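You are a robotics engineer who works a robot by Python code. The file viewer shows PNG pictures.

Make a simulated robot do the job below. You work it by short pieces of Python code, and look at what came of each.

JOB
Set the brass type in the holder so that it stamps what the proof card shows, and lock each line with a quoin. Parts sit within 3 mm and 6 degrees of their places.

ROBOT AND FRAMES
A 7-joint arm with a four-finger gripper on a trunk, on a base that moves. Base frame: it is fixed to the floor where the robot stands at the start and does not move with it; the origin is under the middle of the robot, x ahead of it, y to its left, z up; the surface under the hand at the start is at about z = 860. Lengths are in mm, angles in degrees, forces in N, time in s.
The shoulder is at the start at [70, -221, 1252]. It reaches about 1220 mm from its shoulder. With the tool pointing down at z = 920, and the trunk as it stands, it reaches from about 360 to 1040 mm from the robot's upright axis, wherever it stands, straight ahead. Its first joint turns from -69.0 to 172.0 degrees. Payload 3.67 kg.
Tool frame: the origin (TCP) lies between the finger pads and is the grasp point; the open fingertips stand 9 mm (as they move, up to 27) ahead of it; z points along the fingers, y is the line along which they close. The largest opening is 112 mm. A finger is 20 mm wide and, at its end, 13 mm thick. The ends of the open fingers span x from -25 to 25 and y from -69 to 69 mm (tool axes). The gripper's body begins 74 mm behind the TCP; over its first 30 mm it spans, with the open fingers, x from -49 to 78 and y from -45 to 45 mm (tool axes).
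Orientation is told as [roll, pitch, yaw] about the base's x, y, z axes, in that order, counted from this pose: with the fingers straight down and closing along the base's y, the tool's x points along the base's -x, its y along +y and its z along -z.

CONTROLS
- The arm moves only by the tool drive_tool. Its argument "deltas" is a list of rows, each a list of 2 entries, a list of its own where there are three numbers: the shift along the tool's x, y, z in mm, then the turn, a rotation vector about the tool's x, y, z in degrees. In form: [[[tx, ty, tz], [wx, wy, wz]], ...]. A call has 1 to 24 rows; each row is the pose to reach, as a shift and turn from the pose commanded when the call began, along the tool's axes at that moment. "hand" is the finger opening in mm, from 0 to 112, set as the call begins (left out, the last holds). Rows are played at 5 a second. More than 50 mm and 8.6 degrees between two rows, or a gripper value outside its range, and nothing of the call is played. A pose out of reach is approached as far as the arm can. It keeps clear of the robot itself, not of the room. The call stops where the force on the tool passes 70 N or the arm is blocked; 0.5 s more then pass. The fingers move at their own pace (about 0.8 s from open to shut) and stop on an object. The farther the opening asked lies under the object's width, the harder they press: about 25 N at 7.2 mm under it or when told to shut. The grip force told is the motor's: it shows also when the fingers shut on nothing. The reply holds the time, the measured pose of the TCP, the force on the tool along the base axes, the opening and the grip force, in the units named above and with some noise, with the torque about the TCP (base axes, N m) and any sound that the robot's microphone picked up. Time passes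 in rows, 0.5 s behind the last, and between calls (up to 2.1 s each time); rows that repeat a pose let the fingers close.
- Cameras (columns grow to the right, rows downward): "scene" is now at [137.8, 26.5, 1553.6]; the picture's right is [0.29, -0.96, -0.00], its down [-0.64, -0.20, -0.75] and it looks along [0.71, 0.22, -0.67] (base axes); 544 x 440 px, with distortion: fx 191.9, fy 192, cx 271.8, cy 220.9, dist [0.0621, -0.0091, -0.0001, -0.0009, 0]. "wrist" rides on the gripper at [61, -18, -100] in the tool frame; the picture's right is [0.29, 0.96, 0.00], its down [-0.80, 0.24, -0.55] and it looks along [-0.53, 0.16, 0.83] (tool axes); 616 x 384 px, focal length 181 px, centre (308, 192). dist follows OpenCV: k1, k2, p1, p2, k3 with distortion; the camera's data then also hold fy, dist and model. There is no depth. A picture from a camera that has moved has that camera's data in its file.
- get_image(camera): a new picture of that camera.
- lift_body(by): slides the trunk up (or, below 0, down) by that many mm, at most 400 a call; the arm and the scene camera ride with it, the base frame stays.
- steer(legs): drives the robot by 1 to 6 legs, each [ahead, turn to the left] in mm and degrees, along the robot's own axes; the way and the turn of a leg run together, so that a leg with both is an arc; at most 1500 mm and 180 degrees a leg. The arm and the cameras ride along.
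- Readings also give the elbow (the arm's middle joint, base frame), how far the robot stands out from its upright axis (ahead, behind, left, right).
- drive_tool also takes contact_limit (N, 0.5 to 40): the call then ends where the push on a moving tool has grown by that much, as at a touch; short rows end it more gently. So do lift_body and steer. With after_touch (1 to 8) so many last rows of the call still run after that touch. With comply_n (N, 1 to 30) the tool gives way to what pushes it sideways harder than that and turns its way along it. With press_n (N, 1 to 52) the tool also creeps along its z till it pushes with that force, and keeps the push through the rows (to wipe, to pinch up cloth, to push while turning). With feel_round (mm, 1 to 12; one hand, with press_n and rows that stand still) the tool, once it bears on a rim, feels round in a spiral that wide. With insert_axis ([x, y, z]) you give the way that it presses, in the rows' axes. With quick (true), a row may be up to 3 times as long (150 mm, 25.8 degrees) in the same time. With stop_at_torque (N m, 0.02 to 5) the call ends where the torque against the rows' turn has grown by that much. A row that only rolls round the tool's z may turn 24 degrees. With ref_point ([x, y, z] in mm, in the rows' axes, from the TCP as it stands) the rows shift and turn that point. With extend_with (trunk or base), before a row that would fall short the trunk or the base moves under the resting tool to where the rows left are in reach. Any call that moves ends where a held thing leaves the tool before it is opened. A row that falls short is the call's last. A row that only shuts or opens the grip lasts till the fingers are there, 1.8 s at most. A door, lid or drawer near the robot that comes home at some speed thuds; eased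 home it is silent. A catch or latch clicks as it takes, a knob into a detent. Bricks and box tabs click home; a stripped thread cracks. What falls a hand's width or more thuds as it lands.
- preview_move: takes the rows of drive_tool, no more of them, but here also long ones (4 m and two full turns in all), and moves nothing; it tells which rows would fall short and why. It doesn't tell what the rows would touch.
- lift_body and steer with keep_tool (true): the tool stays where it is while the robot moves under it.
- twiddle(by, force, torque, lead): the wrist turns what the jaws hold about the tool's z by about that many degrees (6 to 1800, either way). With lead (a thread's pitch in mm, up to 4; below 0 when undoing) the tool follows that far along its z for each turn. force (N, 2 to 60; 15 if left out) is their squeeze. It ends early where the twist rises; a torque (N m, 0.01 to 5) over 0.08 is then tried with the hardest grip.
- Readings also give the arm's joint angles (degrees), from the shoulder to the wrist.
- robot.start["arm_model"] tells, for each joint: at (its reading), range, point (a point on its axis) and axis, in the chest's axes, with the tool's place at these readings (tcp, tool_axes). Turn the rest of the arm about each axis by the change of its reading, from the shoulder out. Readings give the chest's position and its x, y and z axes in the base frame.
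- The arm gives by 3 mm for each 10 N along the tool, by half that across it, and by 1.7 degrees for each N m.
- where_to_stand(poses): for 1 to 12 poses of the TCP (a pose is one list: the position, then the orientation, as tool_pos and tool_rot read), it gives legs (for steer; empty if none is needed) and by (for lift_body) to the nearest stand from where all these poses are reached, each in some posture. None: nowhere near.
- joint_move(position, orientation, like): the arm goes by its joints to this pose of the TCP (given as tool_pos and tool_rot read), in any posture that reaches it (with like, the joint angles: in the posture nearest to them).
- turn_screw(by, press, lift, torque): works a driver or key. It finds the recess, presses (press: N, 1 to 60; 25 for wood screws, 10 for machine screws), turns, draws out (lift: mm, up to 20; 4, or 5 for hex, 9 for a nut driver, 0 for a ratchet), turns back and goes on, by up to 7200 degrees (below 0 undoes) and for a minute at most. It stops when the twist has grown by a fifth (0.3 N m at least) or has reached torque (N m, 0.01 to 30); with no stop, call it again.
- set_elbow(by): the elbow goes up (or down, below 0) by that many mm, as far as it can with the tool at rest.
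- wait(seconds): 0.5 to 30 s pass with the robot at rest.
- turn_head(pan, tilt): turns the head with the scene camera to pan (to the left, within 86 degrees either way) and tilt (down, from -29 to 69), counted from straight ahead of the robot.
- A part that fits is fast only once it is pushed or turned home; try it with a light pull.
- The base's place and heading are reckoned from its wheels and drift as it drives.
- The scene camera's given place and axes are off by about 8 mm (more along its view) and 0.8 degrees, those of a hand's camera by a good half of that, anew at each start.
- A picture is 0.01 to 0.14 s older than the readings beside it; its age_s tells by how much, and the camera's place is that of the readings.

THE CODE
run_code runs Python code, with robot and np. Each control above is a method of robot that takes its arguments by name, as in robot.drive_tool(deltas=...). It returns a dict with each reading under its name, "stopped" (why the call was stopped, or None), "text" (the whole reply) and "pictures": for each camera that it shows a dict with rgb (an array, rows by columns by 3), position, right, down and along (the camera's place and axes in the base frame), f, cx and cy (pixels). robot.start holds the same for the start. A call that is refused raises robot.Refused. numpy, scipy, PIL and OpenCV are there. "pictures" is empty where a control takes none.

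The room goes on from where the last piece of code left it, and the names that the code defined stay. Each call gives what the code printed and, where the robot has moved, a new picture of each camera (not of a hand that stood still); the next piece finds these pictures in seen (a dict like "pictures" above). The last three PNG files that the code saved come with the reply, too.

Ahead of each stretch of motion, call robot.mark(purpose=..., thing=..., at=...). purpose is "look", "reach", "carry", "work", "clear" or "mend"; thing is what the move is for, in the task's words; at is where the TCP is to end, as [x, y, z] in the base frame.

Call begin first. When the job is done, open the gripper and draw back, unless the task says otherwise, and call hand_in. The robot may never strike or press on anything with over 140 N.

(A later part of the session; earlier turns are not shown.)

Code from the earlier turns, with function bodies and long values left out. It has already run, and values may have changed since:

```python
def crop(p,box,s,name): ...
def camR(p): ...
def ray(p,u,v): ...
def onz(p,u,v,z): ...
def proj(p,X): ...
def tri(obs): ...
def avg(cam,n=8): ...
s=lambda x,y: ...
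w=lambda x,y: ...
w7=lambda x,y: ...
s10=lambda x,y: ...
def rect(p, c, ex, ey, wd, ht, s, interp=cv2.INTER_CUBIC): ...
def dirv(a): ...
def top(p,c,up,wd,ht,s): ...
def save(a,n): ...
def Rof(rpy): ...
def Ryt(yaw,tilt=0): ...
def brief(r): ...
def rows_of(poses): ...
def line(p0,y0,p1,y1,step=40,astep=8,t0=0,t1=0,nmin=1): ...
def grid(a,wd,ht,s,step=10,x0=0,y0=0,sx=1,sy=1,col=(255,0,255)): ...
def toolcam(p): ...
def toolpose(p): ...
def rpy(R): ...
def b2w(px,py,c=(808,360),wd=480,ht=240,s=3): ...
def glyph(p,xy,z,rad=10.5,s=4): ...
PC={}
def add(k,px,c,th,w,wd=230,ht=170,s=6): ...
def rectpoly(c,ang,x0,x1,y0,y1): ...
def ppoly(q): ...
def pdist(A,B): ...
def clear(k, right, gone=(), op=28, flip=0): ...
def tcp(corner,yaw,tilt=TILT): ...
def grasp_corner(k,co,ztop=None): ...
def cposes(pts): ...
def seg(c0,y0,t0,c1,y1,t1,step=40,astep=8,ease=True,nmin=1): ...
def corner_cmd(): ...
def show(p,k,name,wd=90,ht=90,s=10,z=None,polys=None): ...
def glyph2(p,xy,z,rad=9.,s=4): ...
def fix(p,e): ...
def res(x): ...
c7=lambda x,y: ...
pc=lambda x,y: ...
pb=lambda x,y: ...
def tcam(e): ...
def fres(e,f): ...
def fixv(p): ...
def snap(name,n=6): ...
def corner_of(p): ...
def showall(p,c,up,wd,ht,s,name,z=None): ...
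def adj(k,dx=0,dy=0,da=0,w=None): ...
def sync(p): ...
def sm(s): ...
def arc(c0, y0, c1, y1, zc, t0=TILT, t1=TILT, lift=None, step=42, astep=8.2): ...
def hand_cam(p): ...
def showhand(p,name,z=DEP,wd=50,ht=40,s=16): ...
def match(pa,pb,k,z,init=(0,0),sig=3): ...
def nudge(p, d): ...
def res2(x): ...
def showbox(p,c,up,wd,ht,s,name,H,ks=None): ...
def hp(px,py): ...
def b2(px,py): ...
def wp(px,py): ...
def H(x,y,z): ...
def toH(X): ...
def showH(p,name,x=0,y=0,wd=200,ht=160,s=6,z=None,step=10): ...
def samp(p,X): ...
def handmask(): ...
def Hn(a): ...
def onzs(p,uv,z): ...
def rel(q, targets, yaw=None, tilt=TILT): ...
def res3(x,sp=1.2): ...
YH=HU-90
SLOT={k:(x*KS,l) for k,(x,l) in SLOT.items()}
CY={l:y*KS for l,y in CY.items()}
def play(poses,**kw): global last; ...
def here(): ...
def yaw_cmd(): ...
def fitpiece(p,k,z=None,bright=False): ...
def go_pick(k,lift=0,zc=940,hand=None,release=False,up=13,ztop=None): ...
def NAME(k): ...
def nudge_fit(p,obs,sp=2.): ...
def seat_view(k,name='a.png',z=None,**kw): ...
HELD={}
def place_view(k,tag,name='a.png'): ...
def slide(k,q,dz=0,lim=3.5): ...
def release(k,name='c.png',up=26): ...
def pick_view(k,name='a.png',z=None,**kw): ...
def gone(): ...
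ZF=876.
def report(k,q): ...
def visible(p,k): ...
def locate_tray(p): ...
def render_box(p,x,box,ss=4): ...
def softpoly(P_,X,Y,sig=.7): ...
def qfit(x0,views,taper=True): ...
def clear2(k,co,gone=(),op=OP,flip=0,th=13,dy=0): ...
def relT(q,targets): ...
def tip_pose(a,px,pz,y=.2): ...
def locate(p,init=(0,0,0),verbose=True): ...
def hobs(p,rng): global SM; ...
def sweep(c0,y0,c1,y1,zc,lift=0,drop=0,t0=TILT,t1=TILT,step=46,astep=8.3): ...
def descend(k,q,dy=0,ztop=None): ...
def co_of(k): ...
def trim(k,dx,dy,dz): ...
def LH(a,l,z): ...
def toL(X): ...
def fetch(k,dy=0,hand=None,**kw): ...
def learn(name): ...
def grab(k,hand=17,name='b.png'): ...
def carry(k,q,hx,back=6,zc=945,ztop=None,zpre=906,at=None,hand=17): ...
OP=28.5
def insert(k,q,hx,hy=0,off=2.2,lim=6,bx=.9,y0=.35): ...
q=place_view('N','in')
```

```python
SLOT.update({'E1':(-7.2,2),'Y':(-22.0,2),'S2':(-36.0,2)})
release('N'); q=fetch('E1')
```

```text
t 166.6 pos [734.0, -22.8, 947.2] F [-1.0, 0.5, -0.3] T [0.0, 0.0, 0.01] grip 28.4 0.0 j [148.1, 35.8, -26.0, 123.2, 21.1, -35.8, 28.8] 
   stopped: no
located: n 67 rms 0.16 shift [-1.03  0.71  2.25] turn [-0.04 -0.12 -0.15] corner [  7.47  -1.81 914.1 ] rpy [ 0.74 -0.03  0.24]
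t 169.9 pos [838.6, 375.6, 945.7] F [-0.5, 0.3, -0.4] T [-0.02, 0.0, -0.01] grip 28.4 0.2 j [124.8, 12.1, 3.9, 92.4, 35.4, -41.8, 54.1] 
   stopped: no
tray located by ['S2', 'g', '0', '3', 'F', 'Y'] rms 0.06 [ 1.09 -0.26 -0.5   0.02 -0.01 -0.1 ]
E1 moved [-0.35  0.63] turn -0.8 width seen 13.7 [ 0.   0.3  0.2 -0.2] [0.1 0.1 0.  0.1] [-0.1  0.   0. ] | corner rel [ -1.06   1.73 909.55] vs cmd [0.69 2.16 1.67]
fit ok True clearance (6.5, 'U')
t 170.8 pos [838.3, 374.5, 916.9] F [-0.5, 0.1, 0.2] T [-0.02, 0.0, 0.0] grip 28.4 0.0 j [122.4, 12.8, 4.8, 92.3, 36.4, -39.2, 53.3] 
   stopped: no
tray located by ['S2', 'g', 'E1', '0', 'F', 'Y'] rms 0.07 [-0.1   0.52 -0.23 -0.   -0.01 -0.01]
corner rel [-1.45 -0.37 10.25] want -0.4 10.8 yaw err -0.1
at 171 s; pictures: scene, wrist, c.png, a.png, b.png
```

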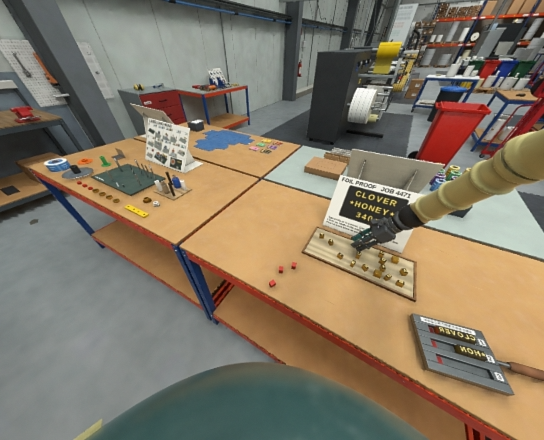

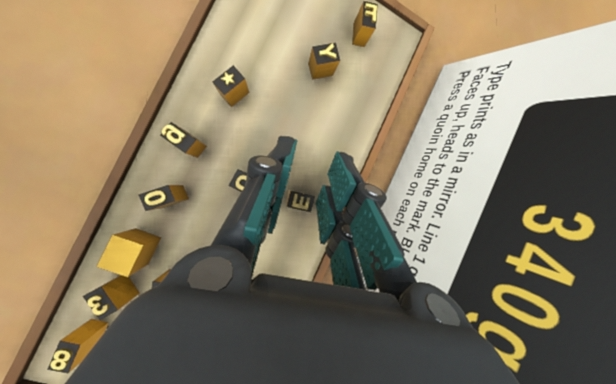

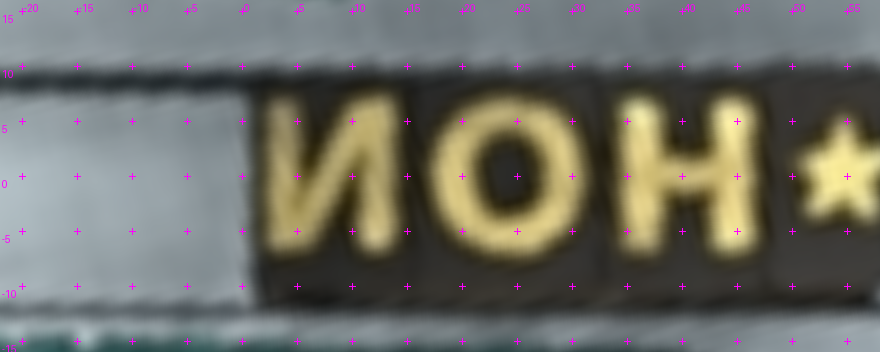

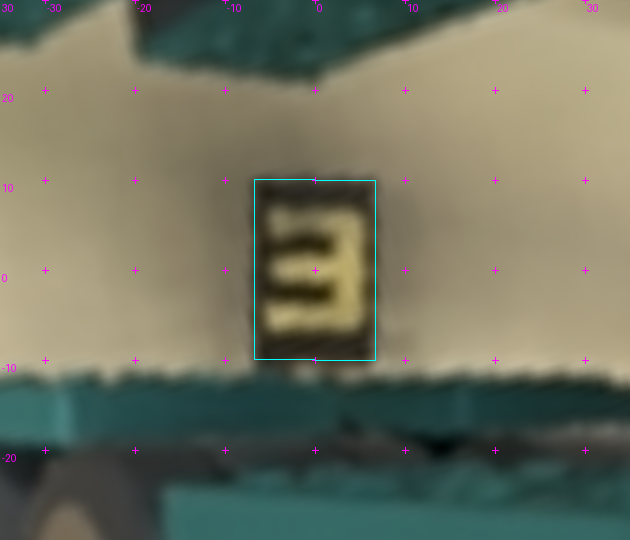

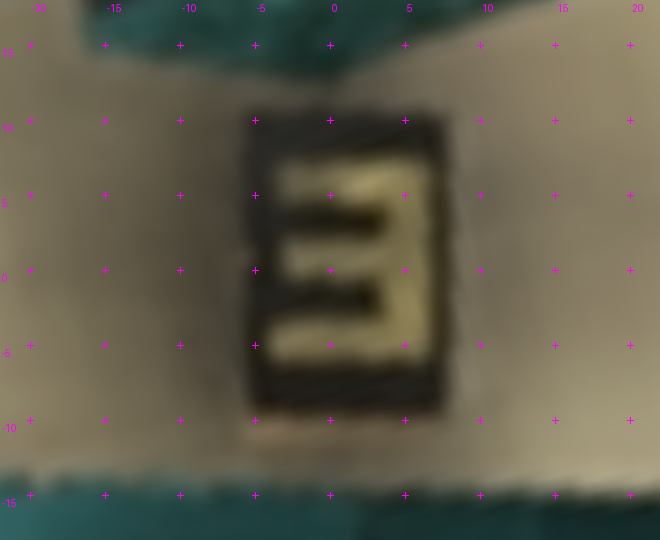

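```python
if carry('E1',q,1.2,back=6): q=place_view('E1','over')
```

```text
t 172.0 pos [838.2, 374.7, 916.5] F [-0.8, 0.2, 1.3] T [0.04, 0.01, -0.03] grip 21.2 12.2 j [122.4, 13.0, 4.8, 92.4, 36.4, -39.2, 53.1] 
   stopped: no
    ['mean force: [-0.21, 0.22, 0.58]']
t 175.8 pos [721.3, -4.4, 941.6] F [-0.3, 0.2, -0.4] T [0.0, 0.01, 0.0] grip 21.2 11.7 j [146.8, 35.4, -23.6, 124.5, 22.0, -33.7, 29.5] 
   stopped: no
located: n 54 rms 0.16 shift [-0.33 -0.36  1.04] turn [-0.08 -0.03 -0.13] corner [-14.     0.77 907.35] rpy [ 0.16 -0.03  0.02]
at 176 s; pictures: scene, wrist, b.png, a.png
```

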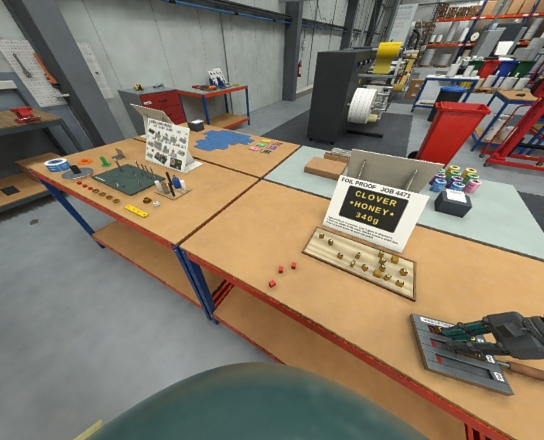

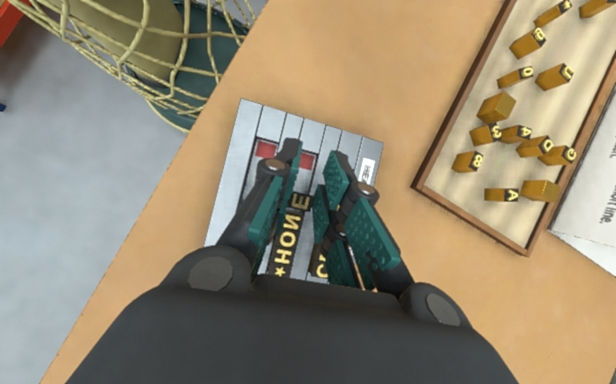

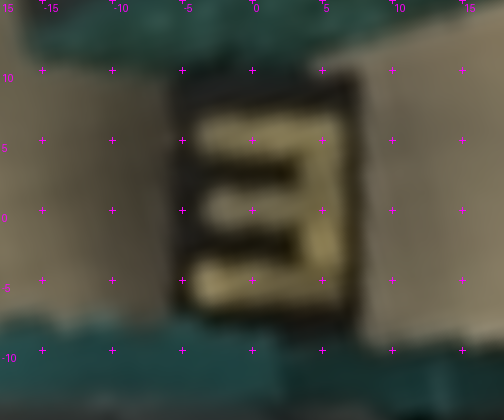

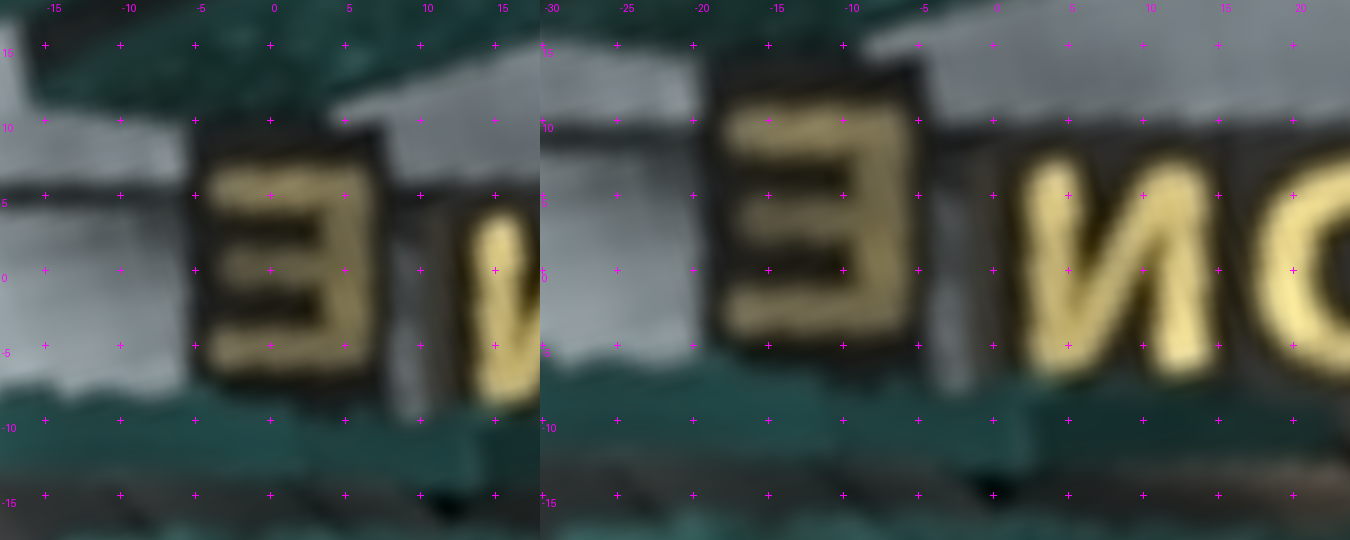

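```python
insert('E1',q,1.1,bx=.6,y0=.45); q=place_view('E1','in'); report('E1',q)
```

```text
t 177.3 pos [726.5, -9.4, 921.4] F [-1.4, 0.2, 1.5] T [0.07, 0.06, -0.04] grip 21.2 12.1 j [144.6, 37.0, -23.0, 123.3, 21.7, -32.8, 28.6] 
   stopped: no
located: n 64 rms 0.16 shift [ 0.6  -0.02  1.23] turn [-0.09 -0.1  -0.15] corner [ -7.7    0.76 888.02] rpy [0.14 0.06 0.04]
E1 centre now -6.6 want -7.2, y off 0.8, bottom 876.3
at 177 s; pictures: scene, wrist, a.png
```

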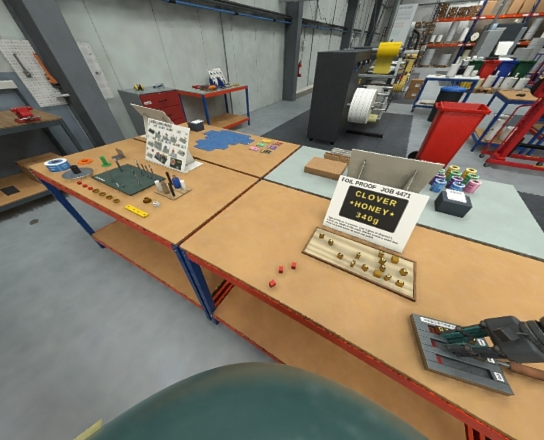

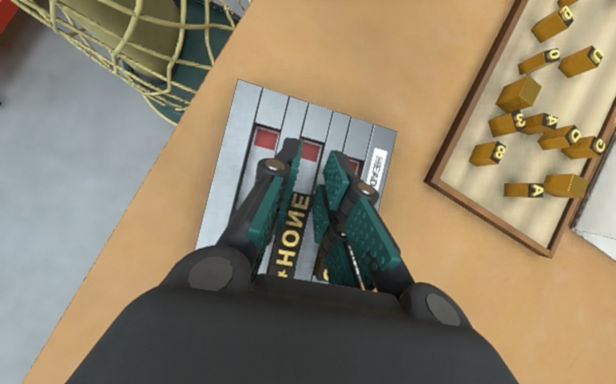

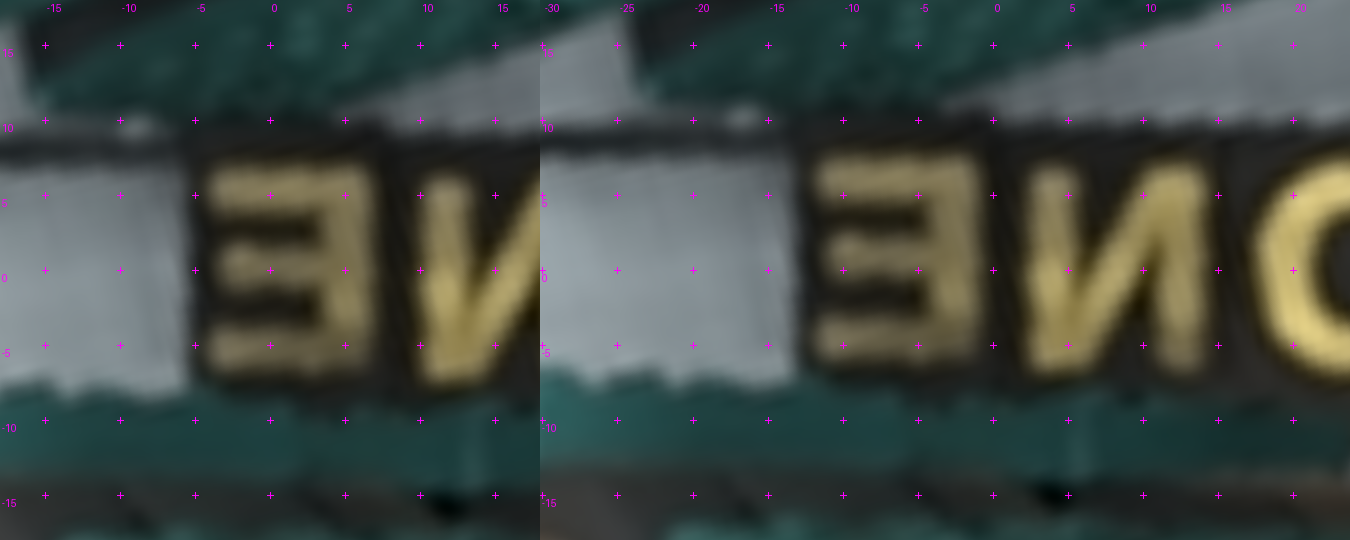

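```python
PC['Y']['w']=14.3; SLOT.update({'Y':(-21.5,2),'S2':(-35.7,2)})
release('E1'); q=fetch('Y')
```

```text
t 178.6 pos [724.8, -7.8, 949.6] F [-0.1, -0.1, 0.2] T [-0.04, -0.02, -0.01] grip 28.5 0.0 j [147.6, 35.1, -24.4, 124.2, 21.8, -34.7, 29.5] 
   stopped: no
located: n 57 rms 0.16 shift [-0.42 -1.27 -0.55] turn [-0.08 -0.06 -0.11] corner [ -8.59   0.7  913.49] rpy [ 0.27 -0.1   0.05]
t 181.9 pos [759.8, 467.3, 945.8] F [0.2, 1.0, -0.5] T [0.01, 0.0, 0.03] grip 28.5 0.2 j [121.0, 2.7, 9.5, 84.5, 26.1, -53.0, 48.6] 
   stopped: no
tray located by ['S2', 'g', '4', '0'] rms 0.05 [ 0.3  -0.03 -1.07  0.03  0.01 -0.06]
Y moved [-2.14  0.42] turn 1.5 width seen 14.5 [0.1 0.  0.  0.2] [0.1 0.2 0.  0.2] [ 0.   0.1 -0.1] | corner rel [  1.76   1.82 909.36] vs cmd [0.25 1.32 1.48]
fit ok True clearance (11.9, 'F')
t 183.1 pos [756.8, 466.9, 915.9] F [-0.8, 0.3, 0.1] T [-0.01, 0.0, 0.0] grip 28.5 0.0 j [118.3, 2.6, 9.7, 83.5, 25.5, -52.1, 47.0] 
   stopped: no
tray located by ['S2', '0', 'Y'] rms 0.04 [ 0.56  0.24 -1.27  0.03 -0.   -0.11]
corner rel [-0.26  0.21 11.48] want -0.0 10.8 yaw err 0.1
at 183 s; pictures: scene, wrist, c.png, a.png, b.png
```

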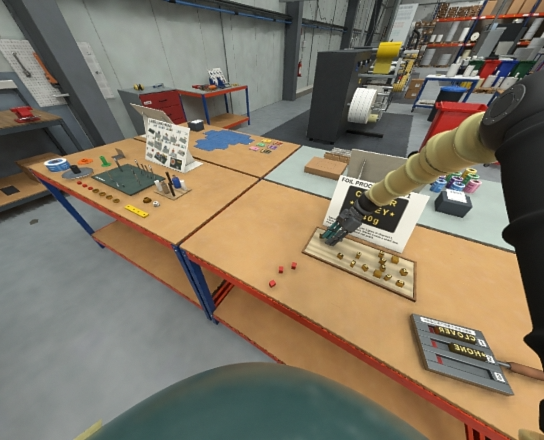

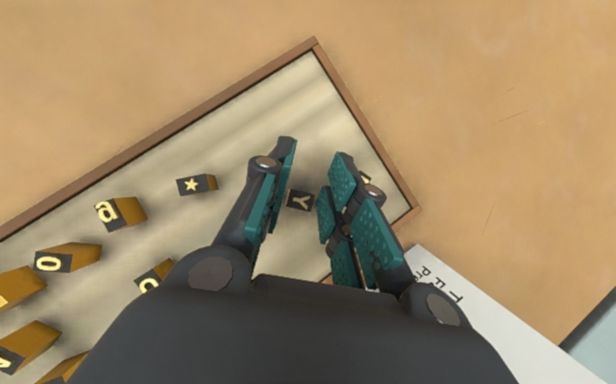

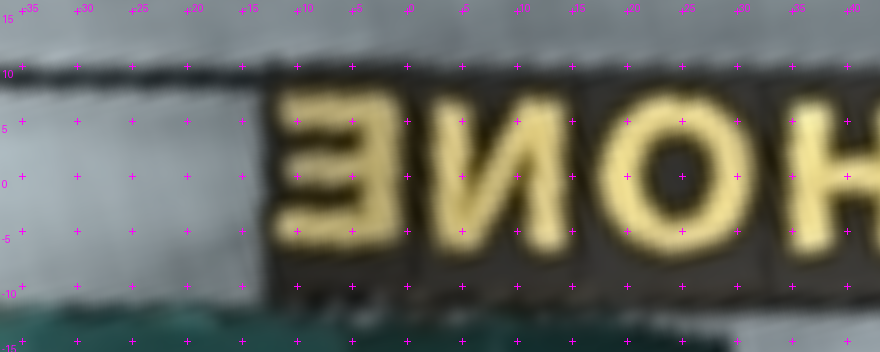

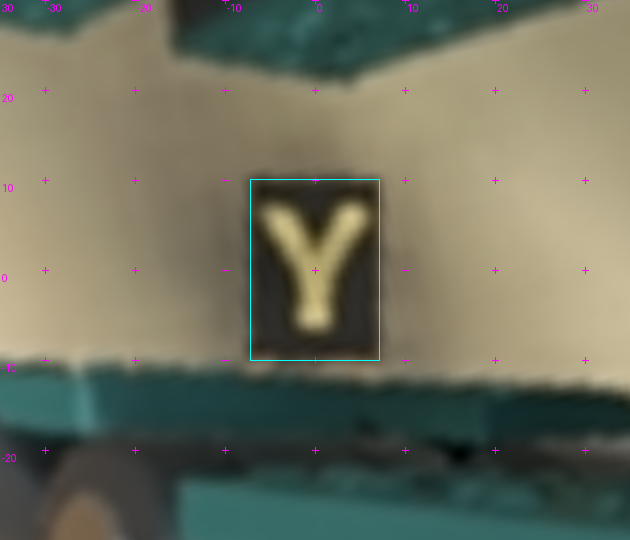

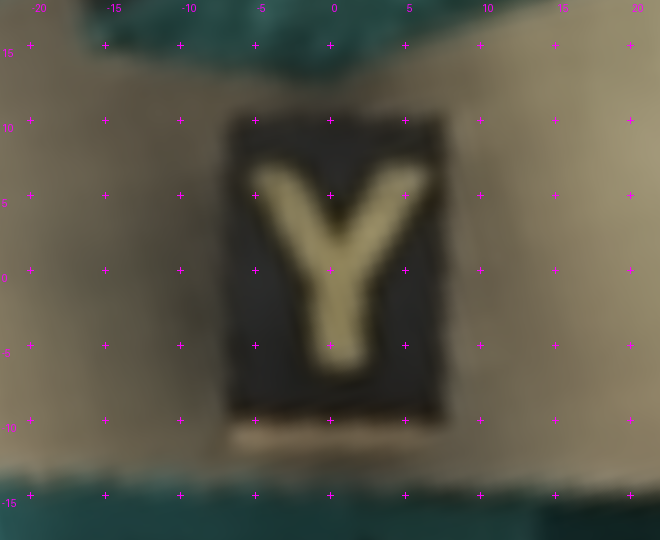

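```python
if carry('Y',q,.5,back=6): q=place_view('Y','over')
```

```text
t 184.0 pos [758.9, 465.3, 915.7] F [-0.2, 0.2, -0.1] T [-0.04, 0.01, 0.0] grip 20.9 12.3 j [118.4, 2.7, 9.7, 83.6, 25.5, -52.1, 46.9] 
   stopped: no
    ['mean force: [0.1, -0.11, 0.21]']
t 188.0 pos [714.2, 5.1, 940.8] F [-0.2, 0.8, 0.5] T [0.02, -0.01, 0.02] grip 20.9 12.3 j [146.3, 35.1, -22.4, 125.5, 22.8, -32.4, 29.4] 
   stopped: no
located: n 35 rms 0.16 shift [ 0.31 -1.26  1.26] turn [-0.08 -0.02 -0.11] corner [-27.3    0.52 906.22] rpy [0.32 0.04 0.35]
at 188 s; pictures: scene, wrist, b.png, a.png
```

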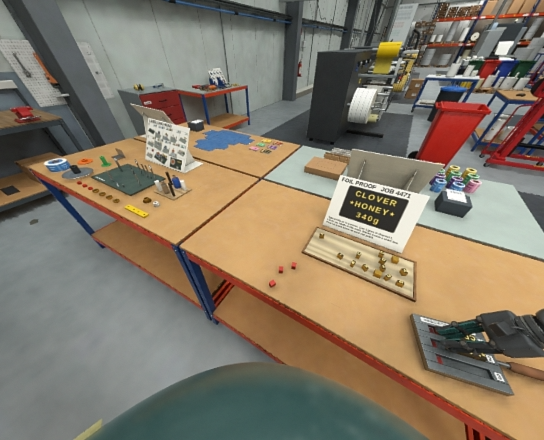

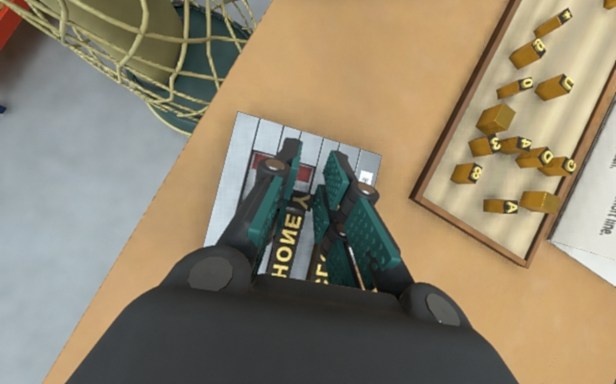

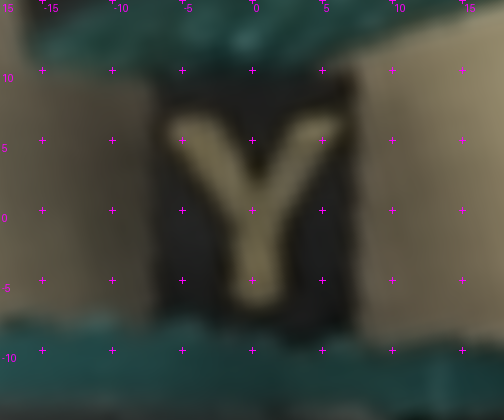

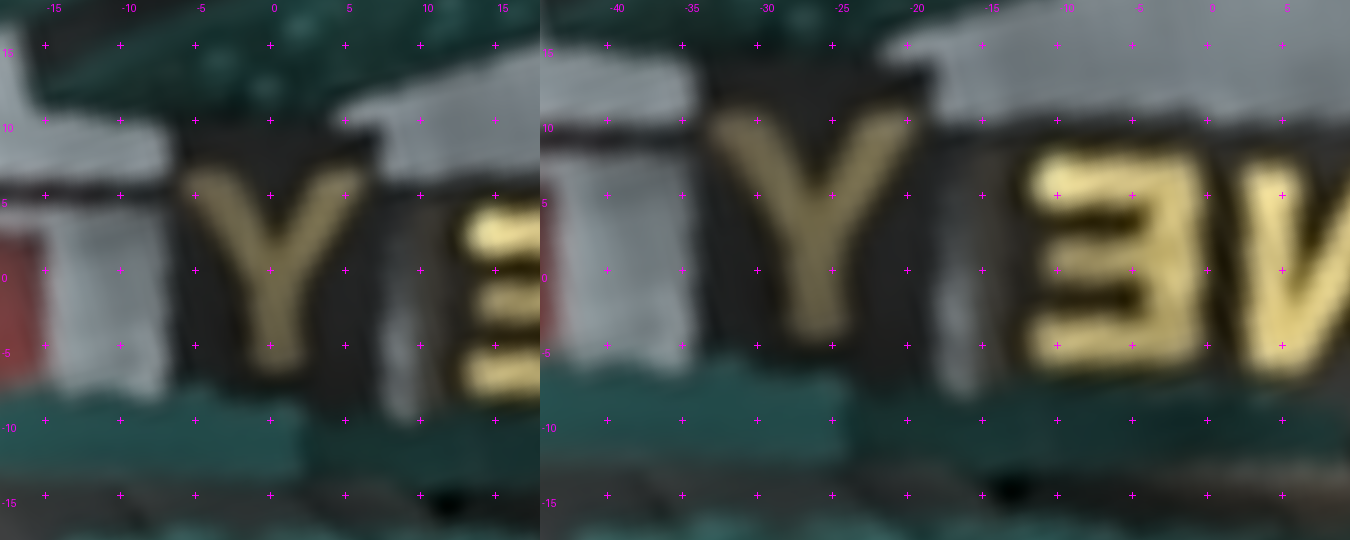

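```python
insert('Y',q,.3,bx=.3,y0=.35); q=place_view('Y','in'); report('Y',q)
```

```text
t 190.1 pos [716.8, 0.8, 921.2] F [-1.1, -1.4, 0.2] T [-0.04, 0.02, -0.02] grip 20.9 12.0 j [144.2, 36.5, -21.7, 124.5, 22.6, -31.4, 28.6] 
   stopped: stopped in row 6: the force on the tool changed by as much as was asked; the commanded pos
located: n 50 rms 0.17 shift [-0.7  -0.27  0.84] turn [-0.06 -0.04 -0.06] corner [-22.42   0.75 887.13] rpy [ 0.1  -0.07  0.16]
Y centre now -22.1 want -21.5, y off 0.8, bottom 876.6
at 190 s; pictures: scene, wrist, a.png
```

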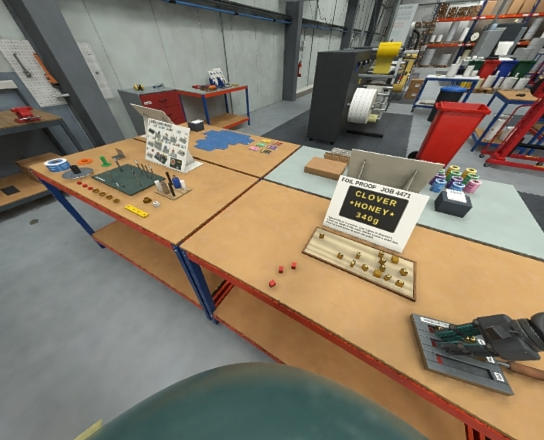

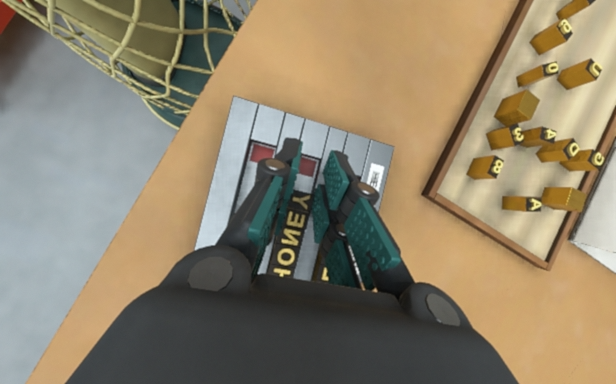

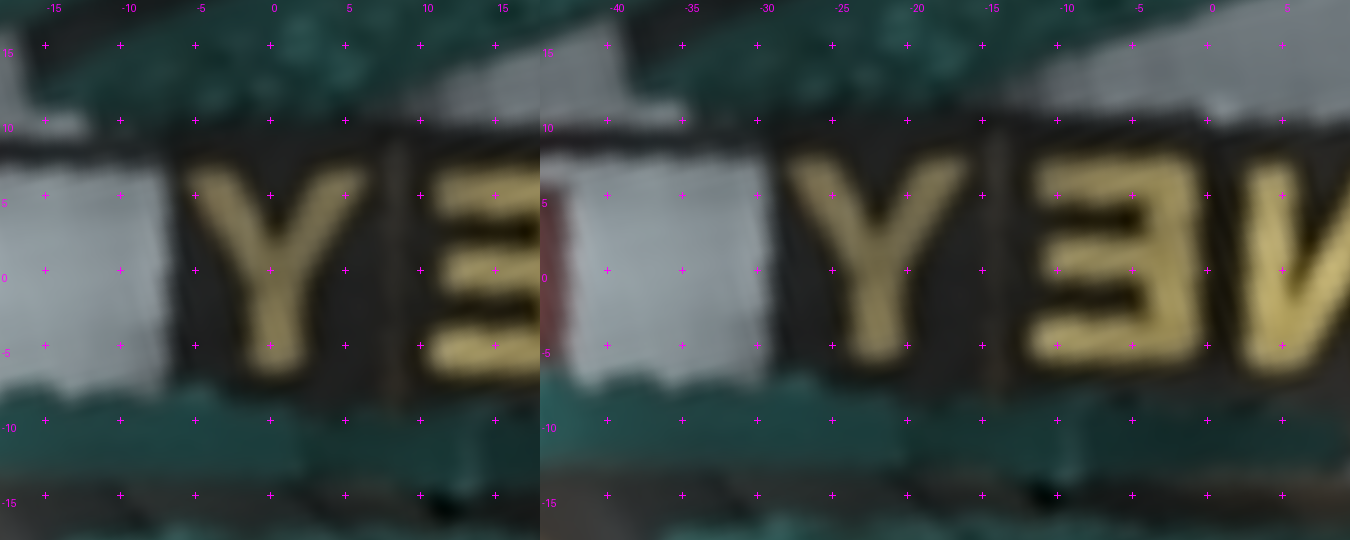

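```python
release('Y'); q=fetch('S2')
```

```text
t 191.4 pos [717.6, -1.0, 948.2] F [0.1, -0.5, 0.0] T [0.0, -0.02, 0.0] grip 28.8 0.1 j [147.6, 34.6, -23.5, 125.5, 22.8, -33.4, 29.7] 
   stopped: no
located: n 43 rms 0.18 shift [-0.26 -0.8   1.23] turn [-0.07 -0.03 -0.09] corner [-22.25   0.04 914.57] rpy [ 0.26 -0.1  -0.27]
t 194.5 pos [729.6, 389.3, 945.6] F [0.4, -0.1, -0.6] T [0.03, 0.01, 0.0] grip 28.8 0.0 j [123.0, 3.5, 9.1, 89.7, 12.9, -59.9, 31.8] 
   stopped: no
tray located by ['4', '0', '3'] rms 0.07 [ 0.31  0.36 -1.55  0.08  0.   -0.09]
S2 moved [-0.78  0.79] turn 0.9 width seen 12.6 [ 0.   0.   0.1 -0.1] [0. 0. 0. 0.] [0.1 0.  0. ] | corner rel [ -0.57   0.84 909.51] vs cmd [-0.5   1.63  1.64]
fit ok True clearance (22.7, 'g')
t 195.5 pos [729.2, 386.7, 916.3] F [-0.8, 0.2, -0.8] T [0.0, 0.02, -0.03] grip 28.8 0.0 j [120.3, 3.4, 9.2, 88.7, 12.5, -58.6, 30.7] 
   stopped: no
tray located by ['S2', 'g', '4', '0', '3', 'F'] rms 0.08 [-0.07 -0.45 -0.22  0.01 -0.03 -0.08]
corner rel [-0.73 -0.34 10.82] want -0.9 10.8 yaw err -0.0
at 196 s; pictures: scene, wrist, c.png, a.png, b.png
```

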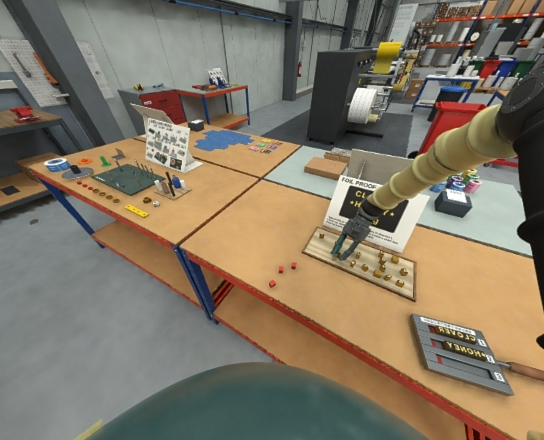

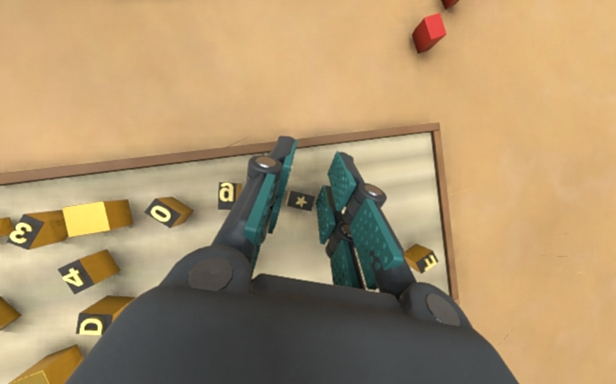

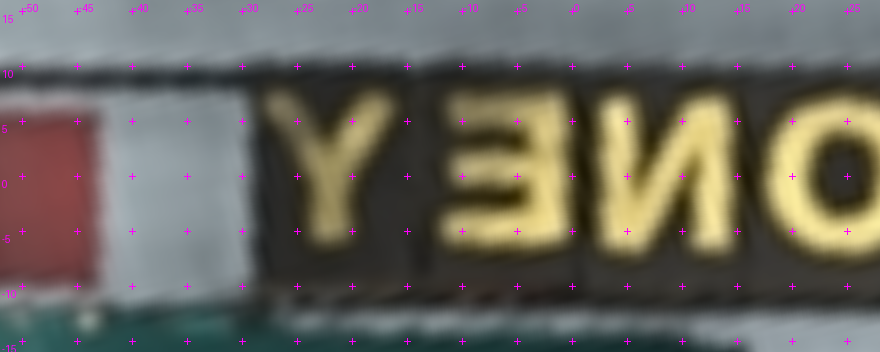

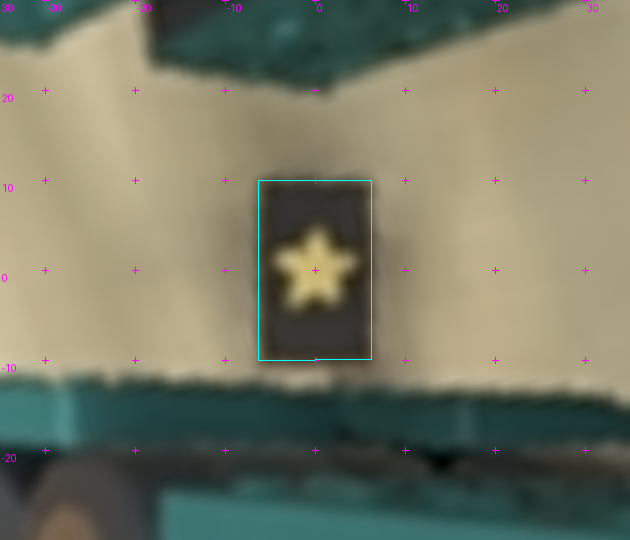

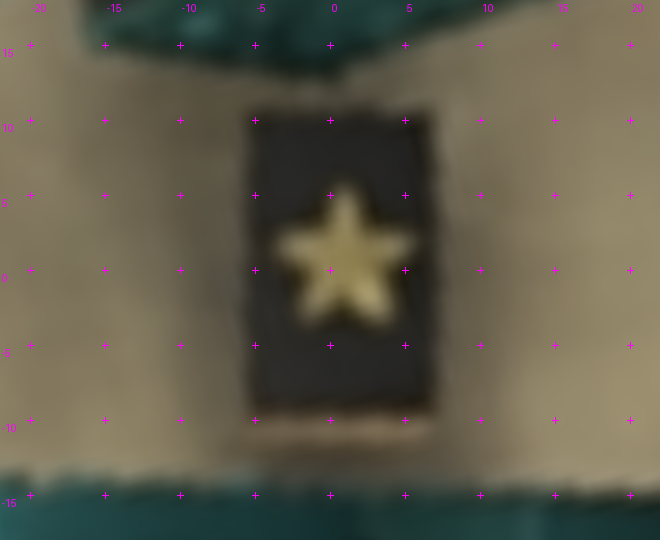

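```python
if carry('S2',q,.75,back=6): q=place_view('S2','over')
```

```text
t 196.4 pos [729.9, 386.0, 916.3] F [-0.7, -0.3, -0.8] T [-0.01, 0.01, -0.02] grip 21.2 12.2 j [120.4, 3.4, 9.1, 88.7, 12.5, -58.7, 30.7] 
   stopped: no
    ['mean force: [0.1, 0.11, 0.28]']
t 199.9 pos [705.4, 16.9, 941.7] F [1.1, 0.4, -0.1] T [0.0, 0.01, -0.02] grip 21.2 12.4 j [146.4, 34.7, -21.1, 126.7, 23.2, -31.0, 30.4] 
   stopped: no
located: n 24 rms 0.12 shift [ 0.17 -1.52  0.98] turn [-0.05  0.03 -0.11] corner [-41.56   1.66 907.36] rpy [ 0.04 -0.02 -0.1 ]
at 200 s; pictures: scene, wrist, b.png, a.png
```

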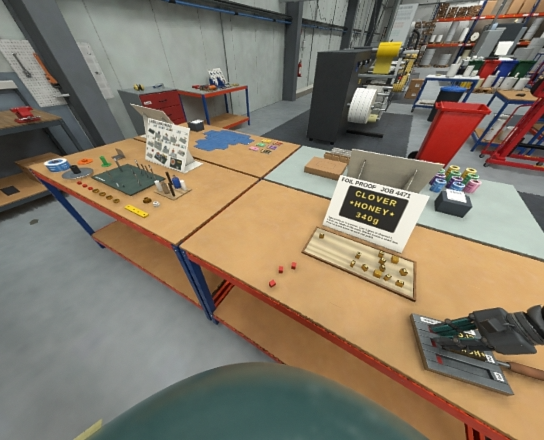

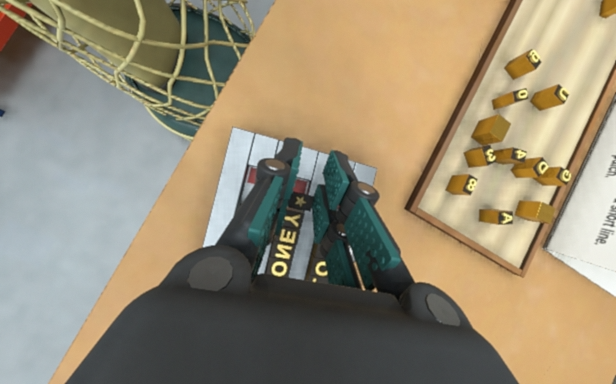

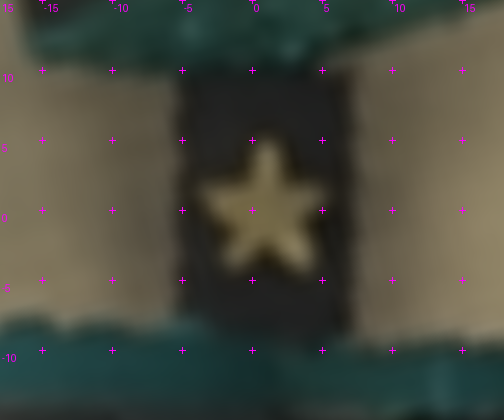

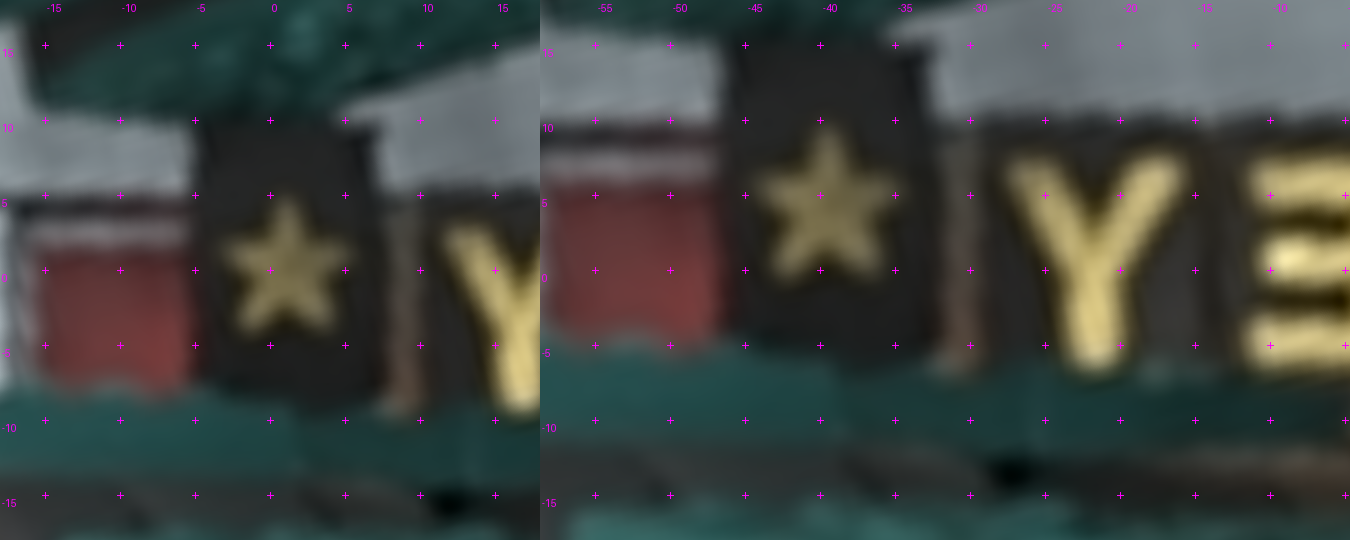

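```python
insert('S2',q,0.95,bx=.5,y0=.35); q=place_view('S2','in'); report('S2',q)
```

```text
t 201.5 pos [706.9, 13.2, 921.1] F [-0.9, -0.1, -0.9] T [-0.02, 0.0, -0.01] grip 21.2 12.0 j [144.2, 36.4, -20.5, 125.8, 22.9, -29.7, 29.4] 
   stopped: no
located: n 26 rms 0.17 shift [0.53 1.17 1.21] turn [-0.07 -0.01  0.02] corner [-37.47   0.04 888.31] rpy [ 0.08 -0.08  0.08]
S2 centre now -36.5 want -35.7, y off 0.0, bottom 877.1
at 202 s; pictures: scene, wrist, a.png
```

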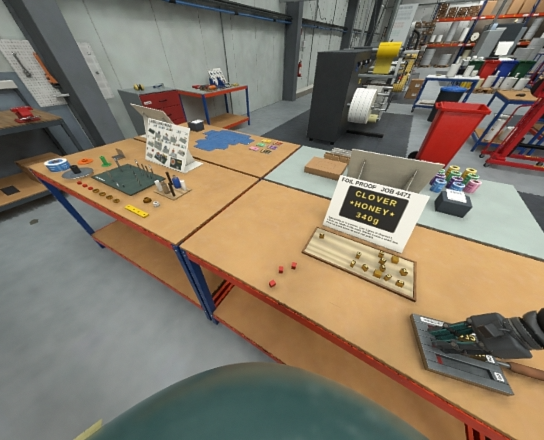

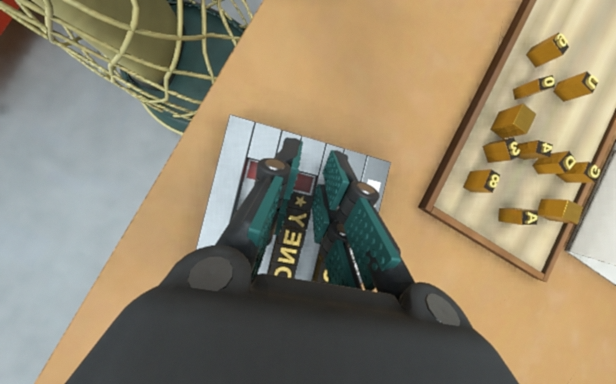

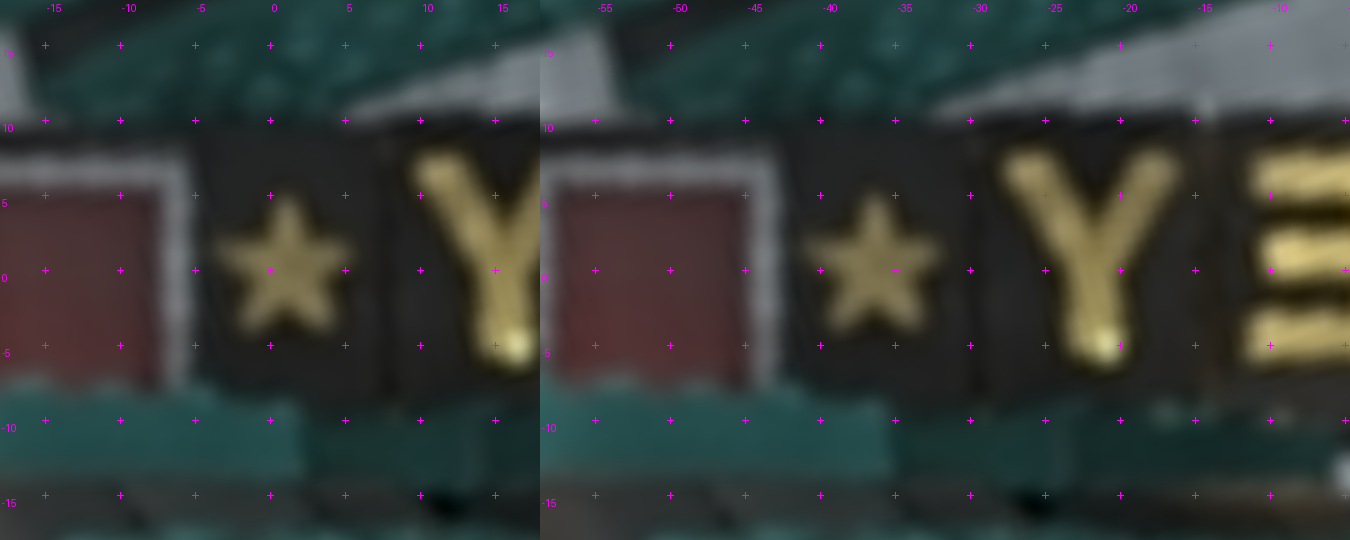

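```python
import inspect
release('S2')
PC['B2']['co']=-3
go_pick('B2',up=17); q,ok=pick_view('B2',bright=True); print(ok,clear2('B2',co_of('B2'),gone(),op=OP))
```

```text
t 202.8 pos [707.1, 13.6, 947.8] F [1.1, 0.1, -0.5] T [-0.01, 0.02, -0.04] grip 28.6 0.0 j [147.2, 34.4, -22.0, 126.7, 23.0, -31.8, 30.3] 
   stopped: no
located: n 22 rms 0.13 shift [-0.74 -1.78  1.7 ] turn [-0.06  0.04 -0.16] corner [-37.71  -0.75 913.95] rpy [ 0.24 -0.05 -0.01]
t 205.0 pos [782.0, 258.4, 945.5] F [-0.2, 0.2, -0.6] T [0.01, -0.03, 0.01] grip 28.6 0.0 j [133.5, 23.1, 1.3, 112.8, 40.9, -25.5, 49.3] 
   stopped: no
tray located by ['g', '0', '3'] rms 0.05 [ 1.45  0.05 -0.86  0.02 -0.   -0.06]
B2 moved [0.22 0.01] turn 1.1 width seen 24.4 [0.1 0.1 0.3 0.3] [0.1 0.1 0.3 0.2] [ 0.  -0.1 -0.1] | corner rel [ -5.61   0.79 909.44] vs cmd [-0.22  2.69  1.57]
True (5.6, '4')
at 205 s; pictures: scene, wrist, c.png, a.png
```

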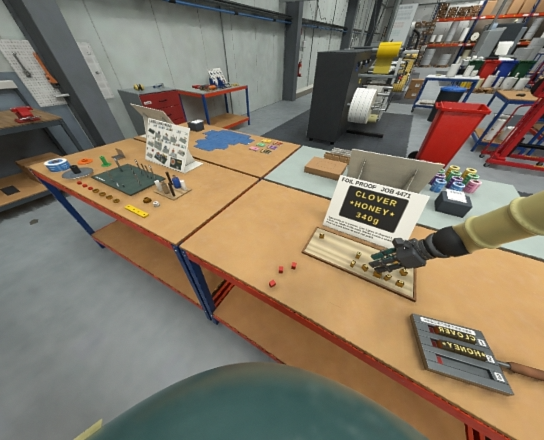

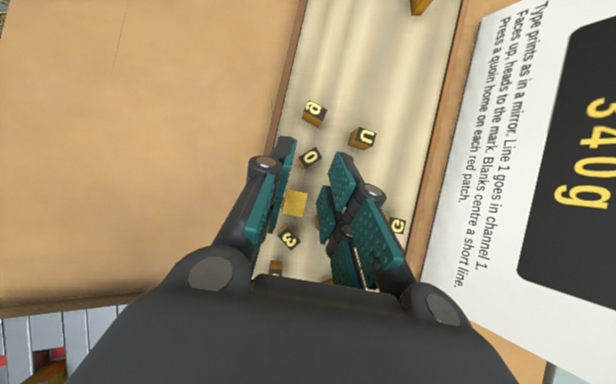

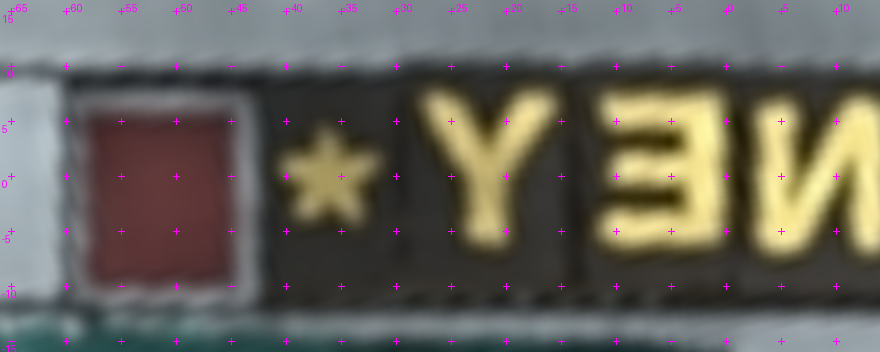

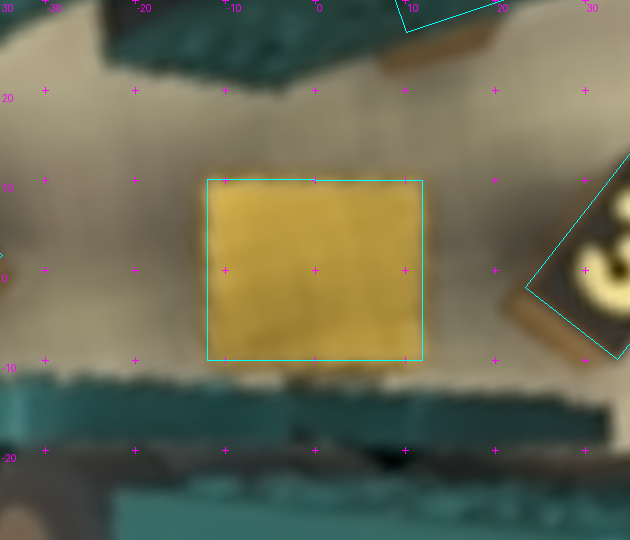

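```python
for co in(-3,-1,0,1,2,3): print(co,clear2('B2',co,gone(),op=OP))
best=[co for co in(2,1,0,-1,-3) if clear2('B2',co,gone(),op=OP)[0]>2.8][0]; PC['B2']['co']=best; print(best)
descend('B2',q); q=seat_view('B2','b.png')
```

```text
-3 (5.6, '4')
-1 (3.7, '4')
0 (2.8, '4')
1 (1.8, '4')
2 (0.9, '4')
3 (-0.1, '4')
-1
t 206.2 pos [783.1, 252.8, 915.4] F [0.2, 0.8, -0.3] T [0.03, -0.04, -0.01] grip 28.6 0.0 j [130.2, 24.6, 2.3, 111.6, 40.4, -24.5, 47.0] 
   stopped: no
tray located by ['g', 'G', '0', '3', 'U'] rms 0.09 [ 0.06  0.53 -1.25 -0.01 -0.14 -0.07]
corner rel [ 0.15  0.54 11.  ] want -1 10.8 yaw err 0.1
at 206 s; pictures: scene, wrist, b.png
```

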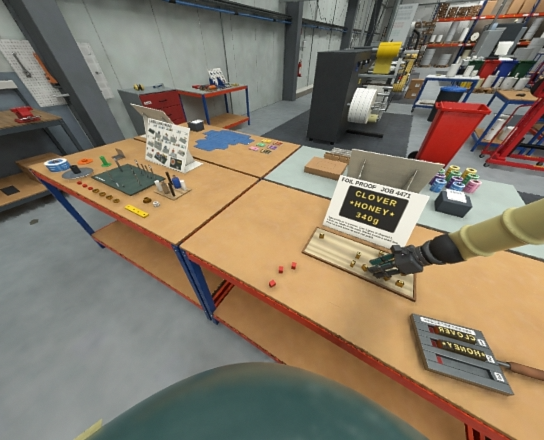

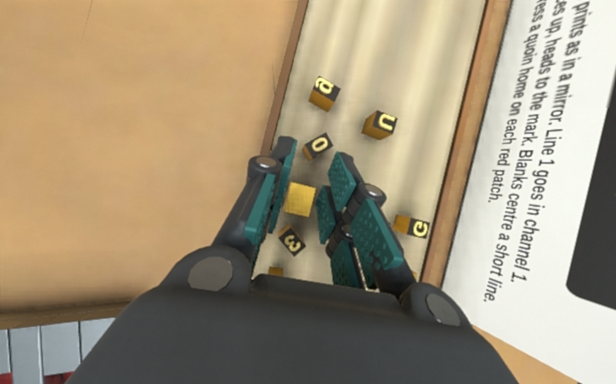

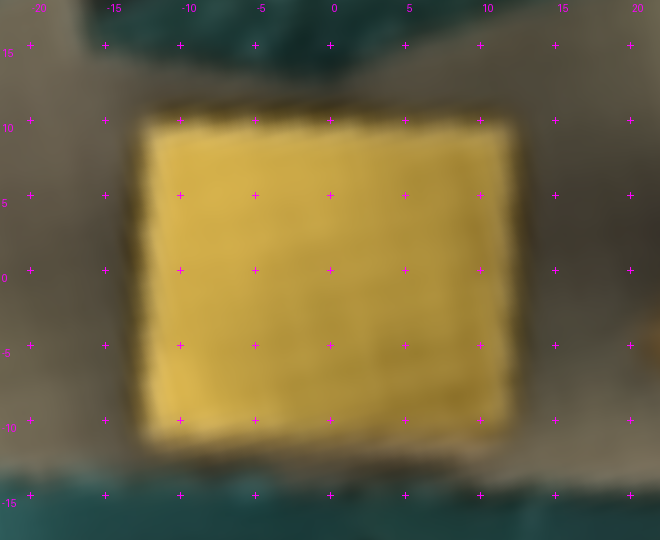

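```python
if carry('B2',q,-0.2,back=5): q=place_view('B2','over')
```

```text
t 207.1 pos [783.2, 253.0, 915.3] F [-0.1, 0.5, 0.1] T [-0.05, -0.02, -0.02] grip 21.3 12.5 j [130.2, 24.6, 2.3, 111.6, 40.4, -24.5, 47.1] 
   stopped: no
    ['mean force: [0.25, -0.08, 0.05]']
t 210.5 pos [728.0, -72.1, 942.1] F [-0.2, 0.2, -0.7] T [0.01, 0.0, 0.02] grip 21.3 12.4 j [150.6, 38.3, -31.8, 123.4, 17.9, -36.7, 26.2] 
   stopped: no
located: n 67 rms 0.26 shift [ 0.12 -0.51 -0.96] turn [ 0.24 -0.07  0.01] corner [ 42.24 -39.07 906.49] rpy [0.67 0.06 0.64]
at 210 s; pictures: scene, wrist, b.png, a.png
```

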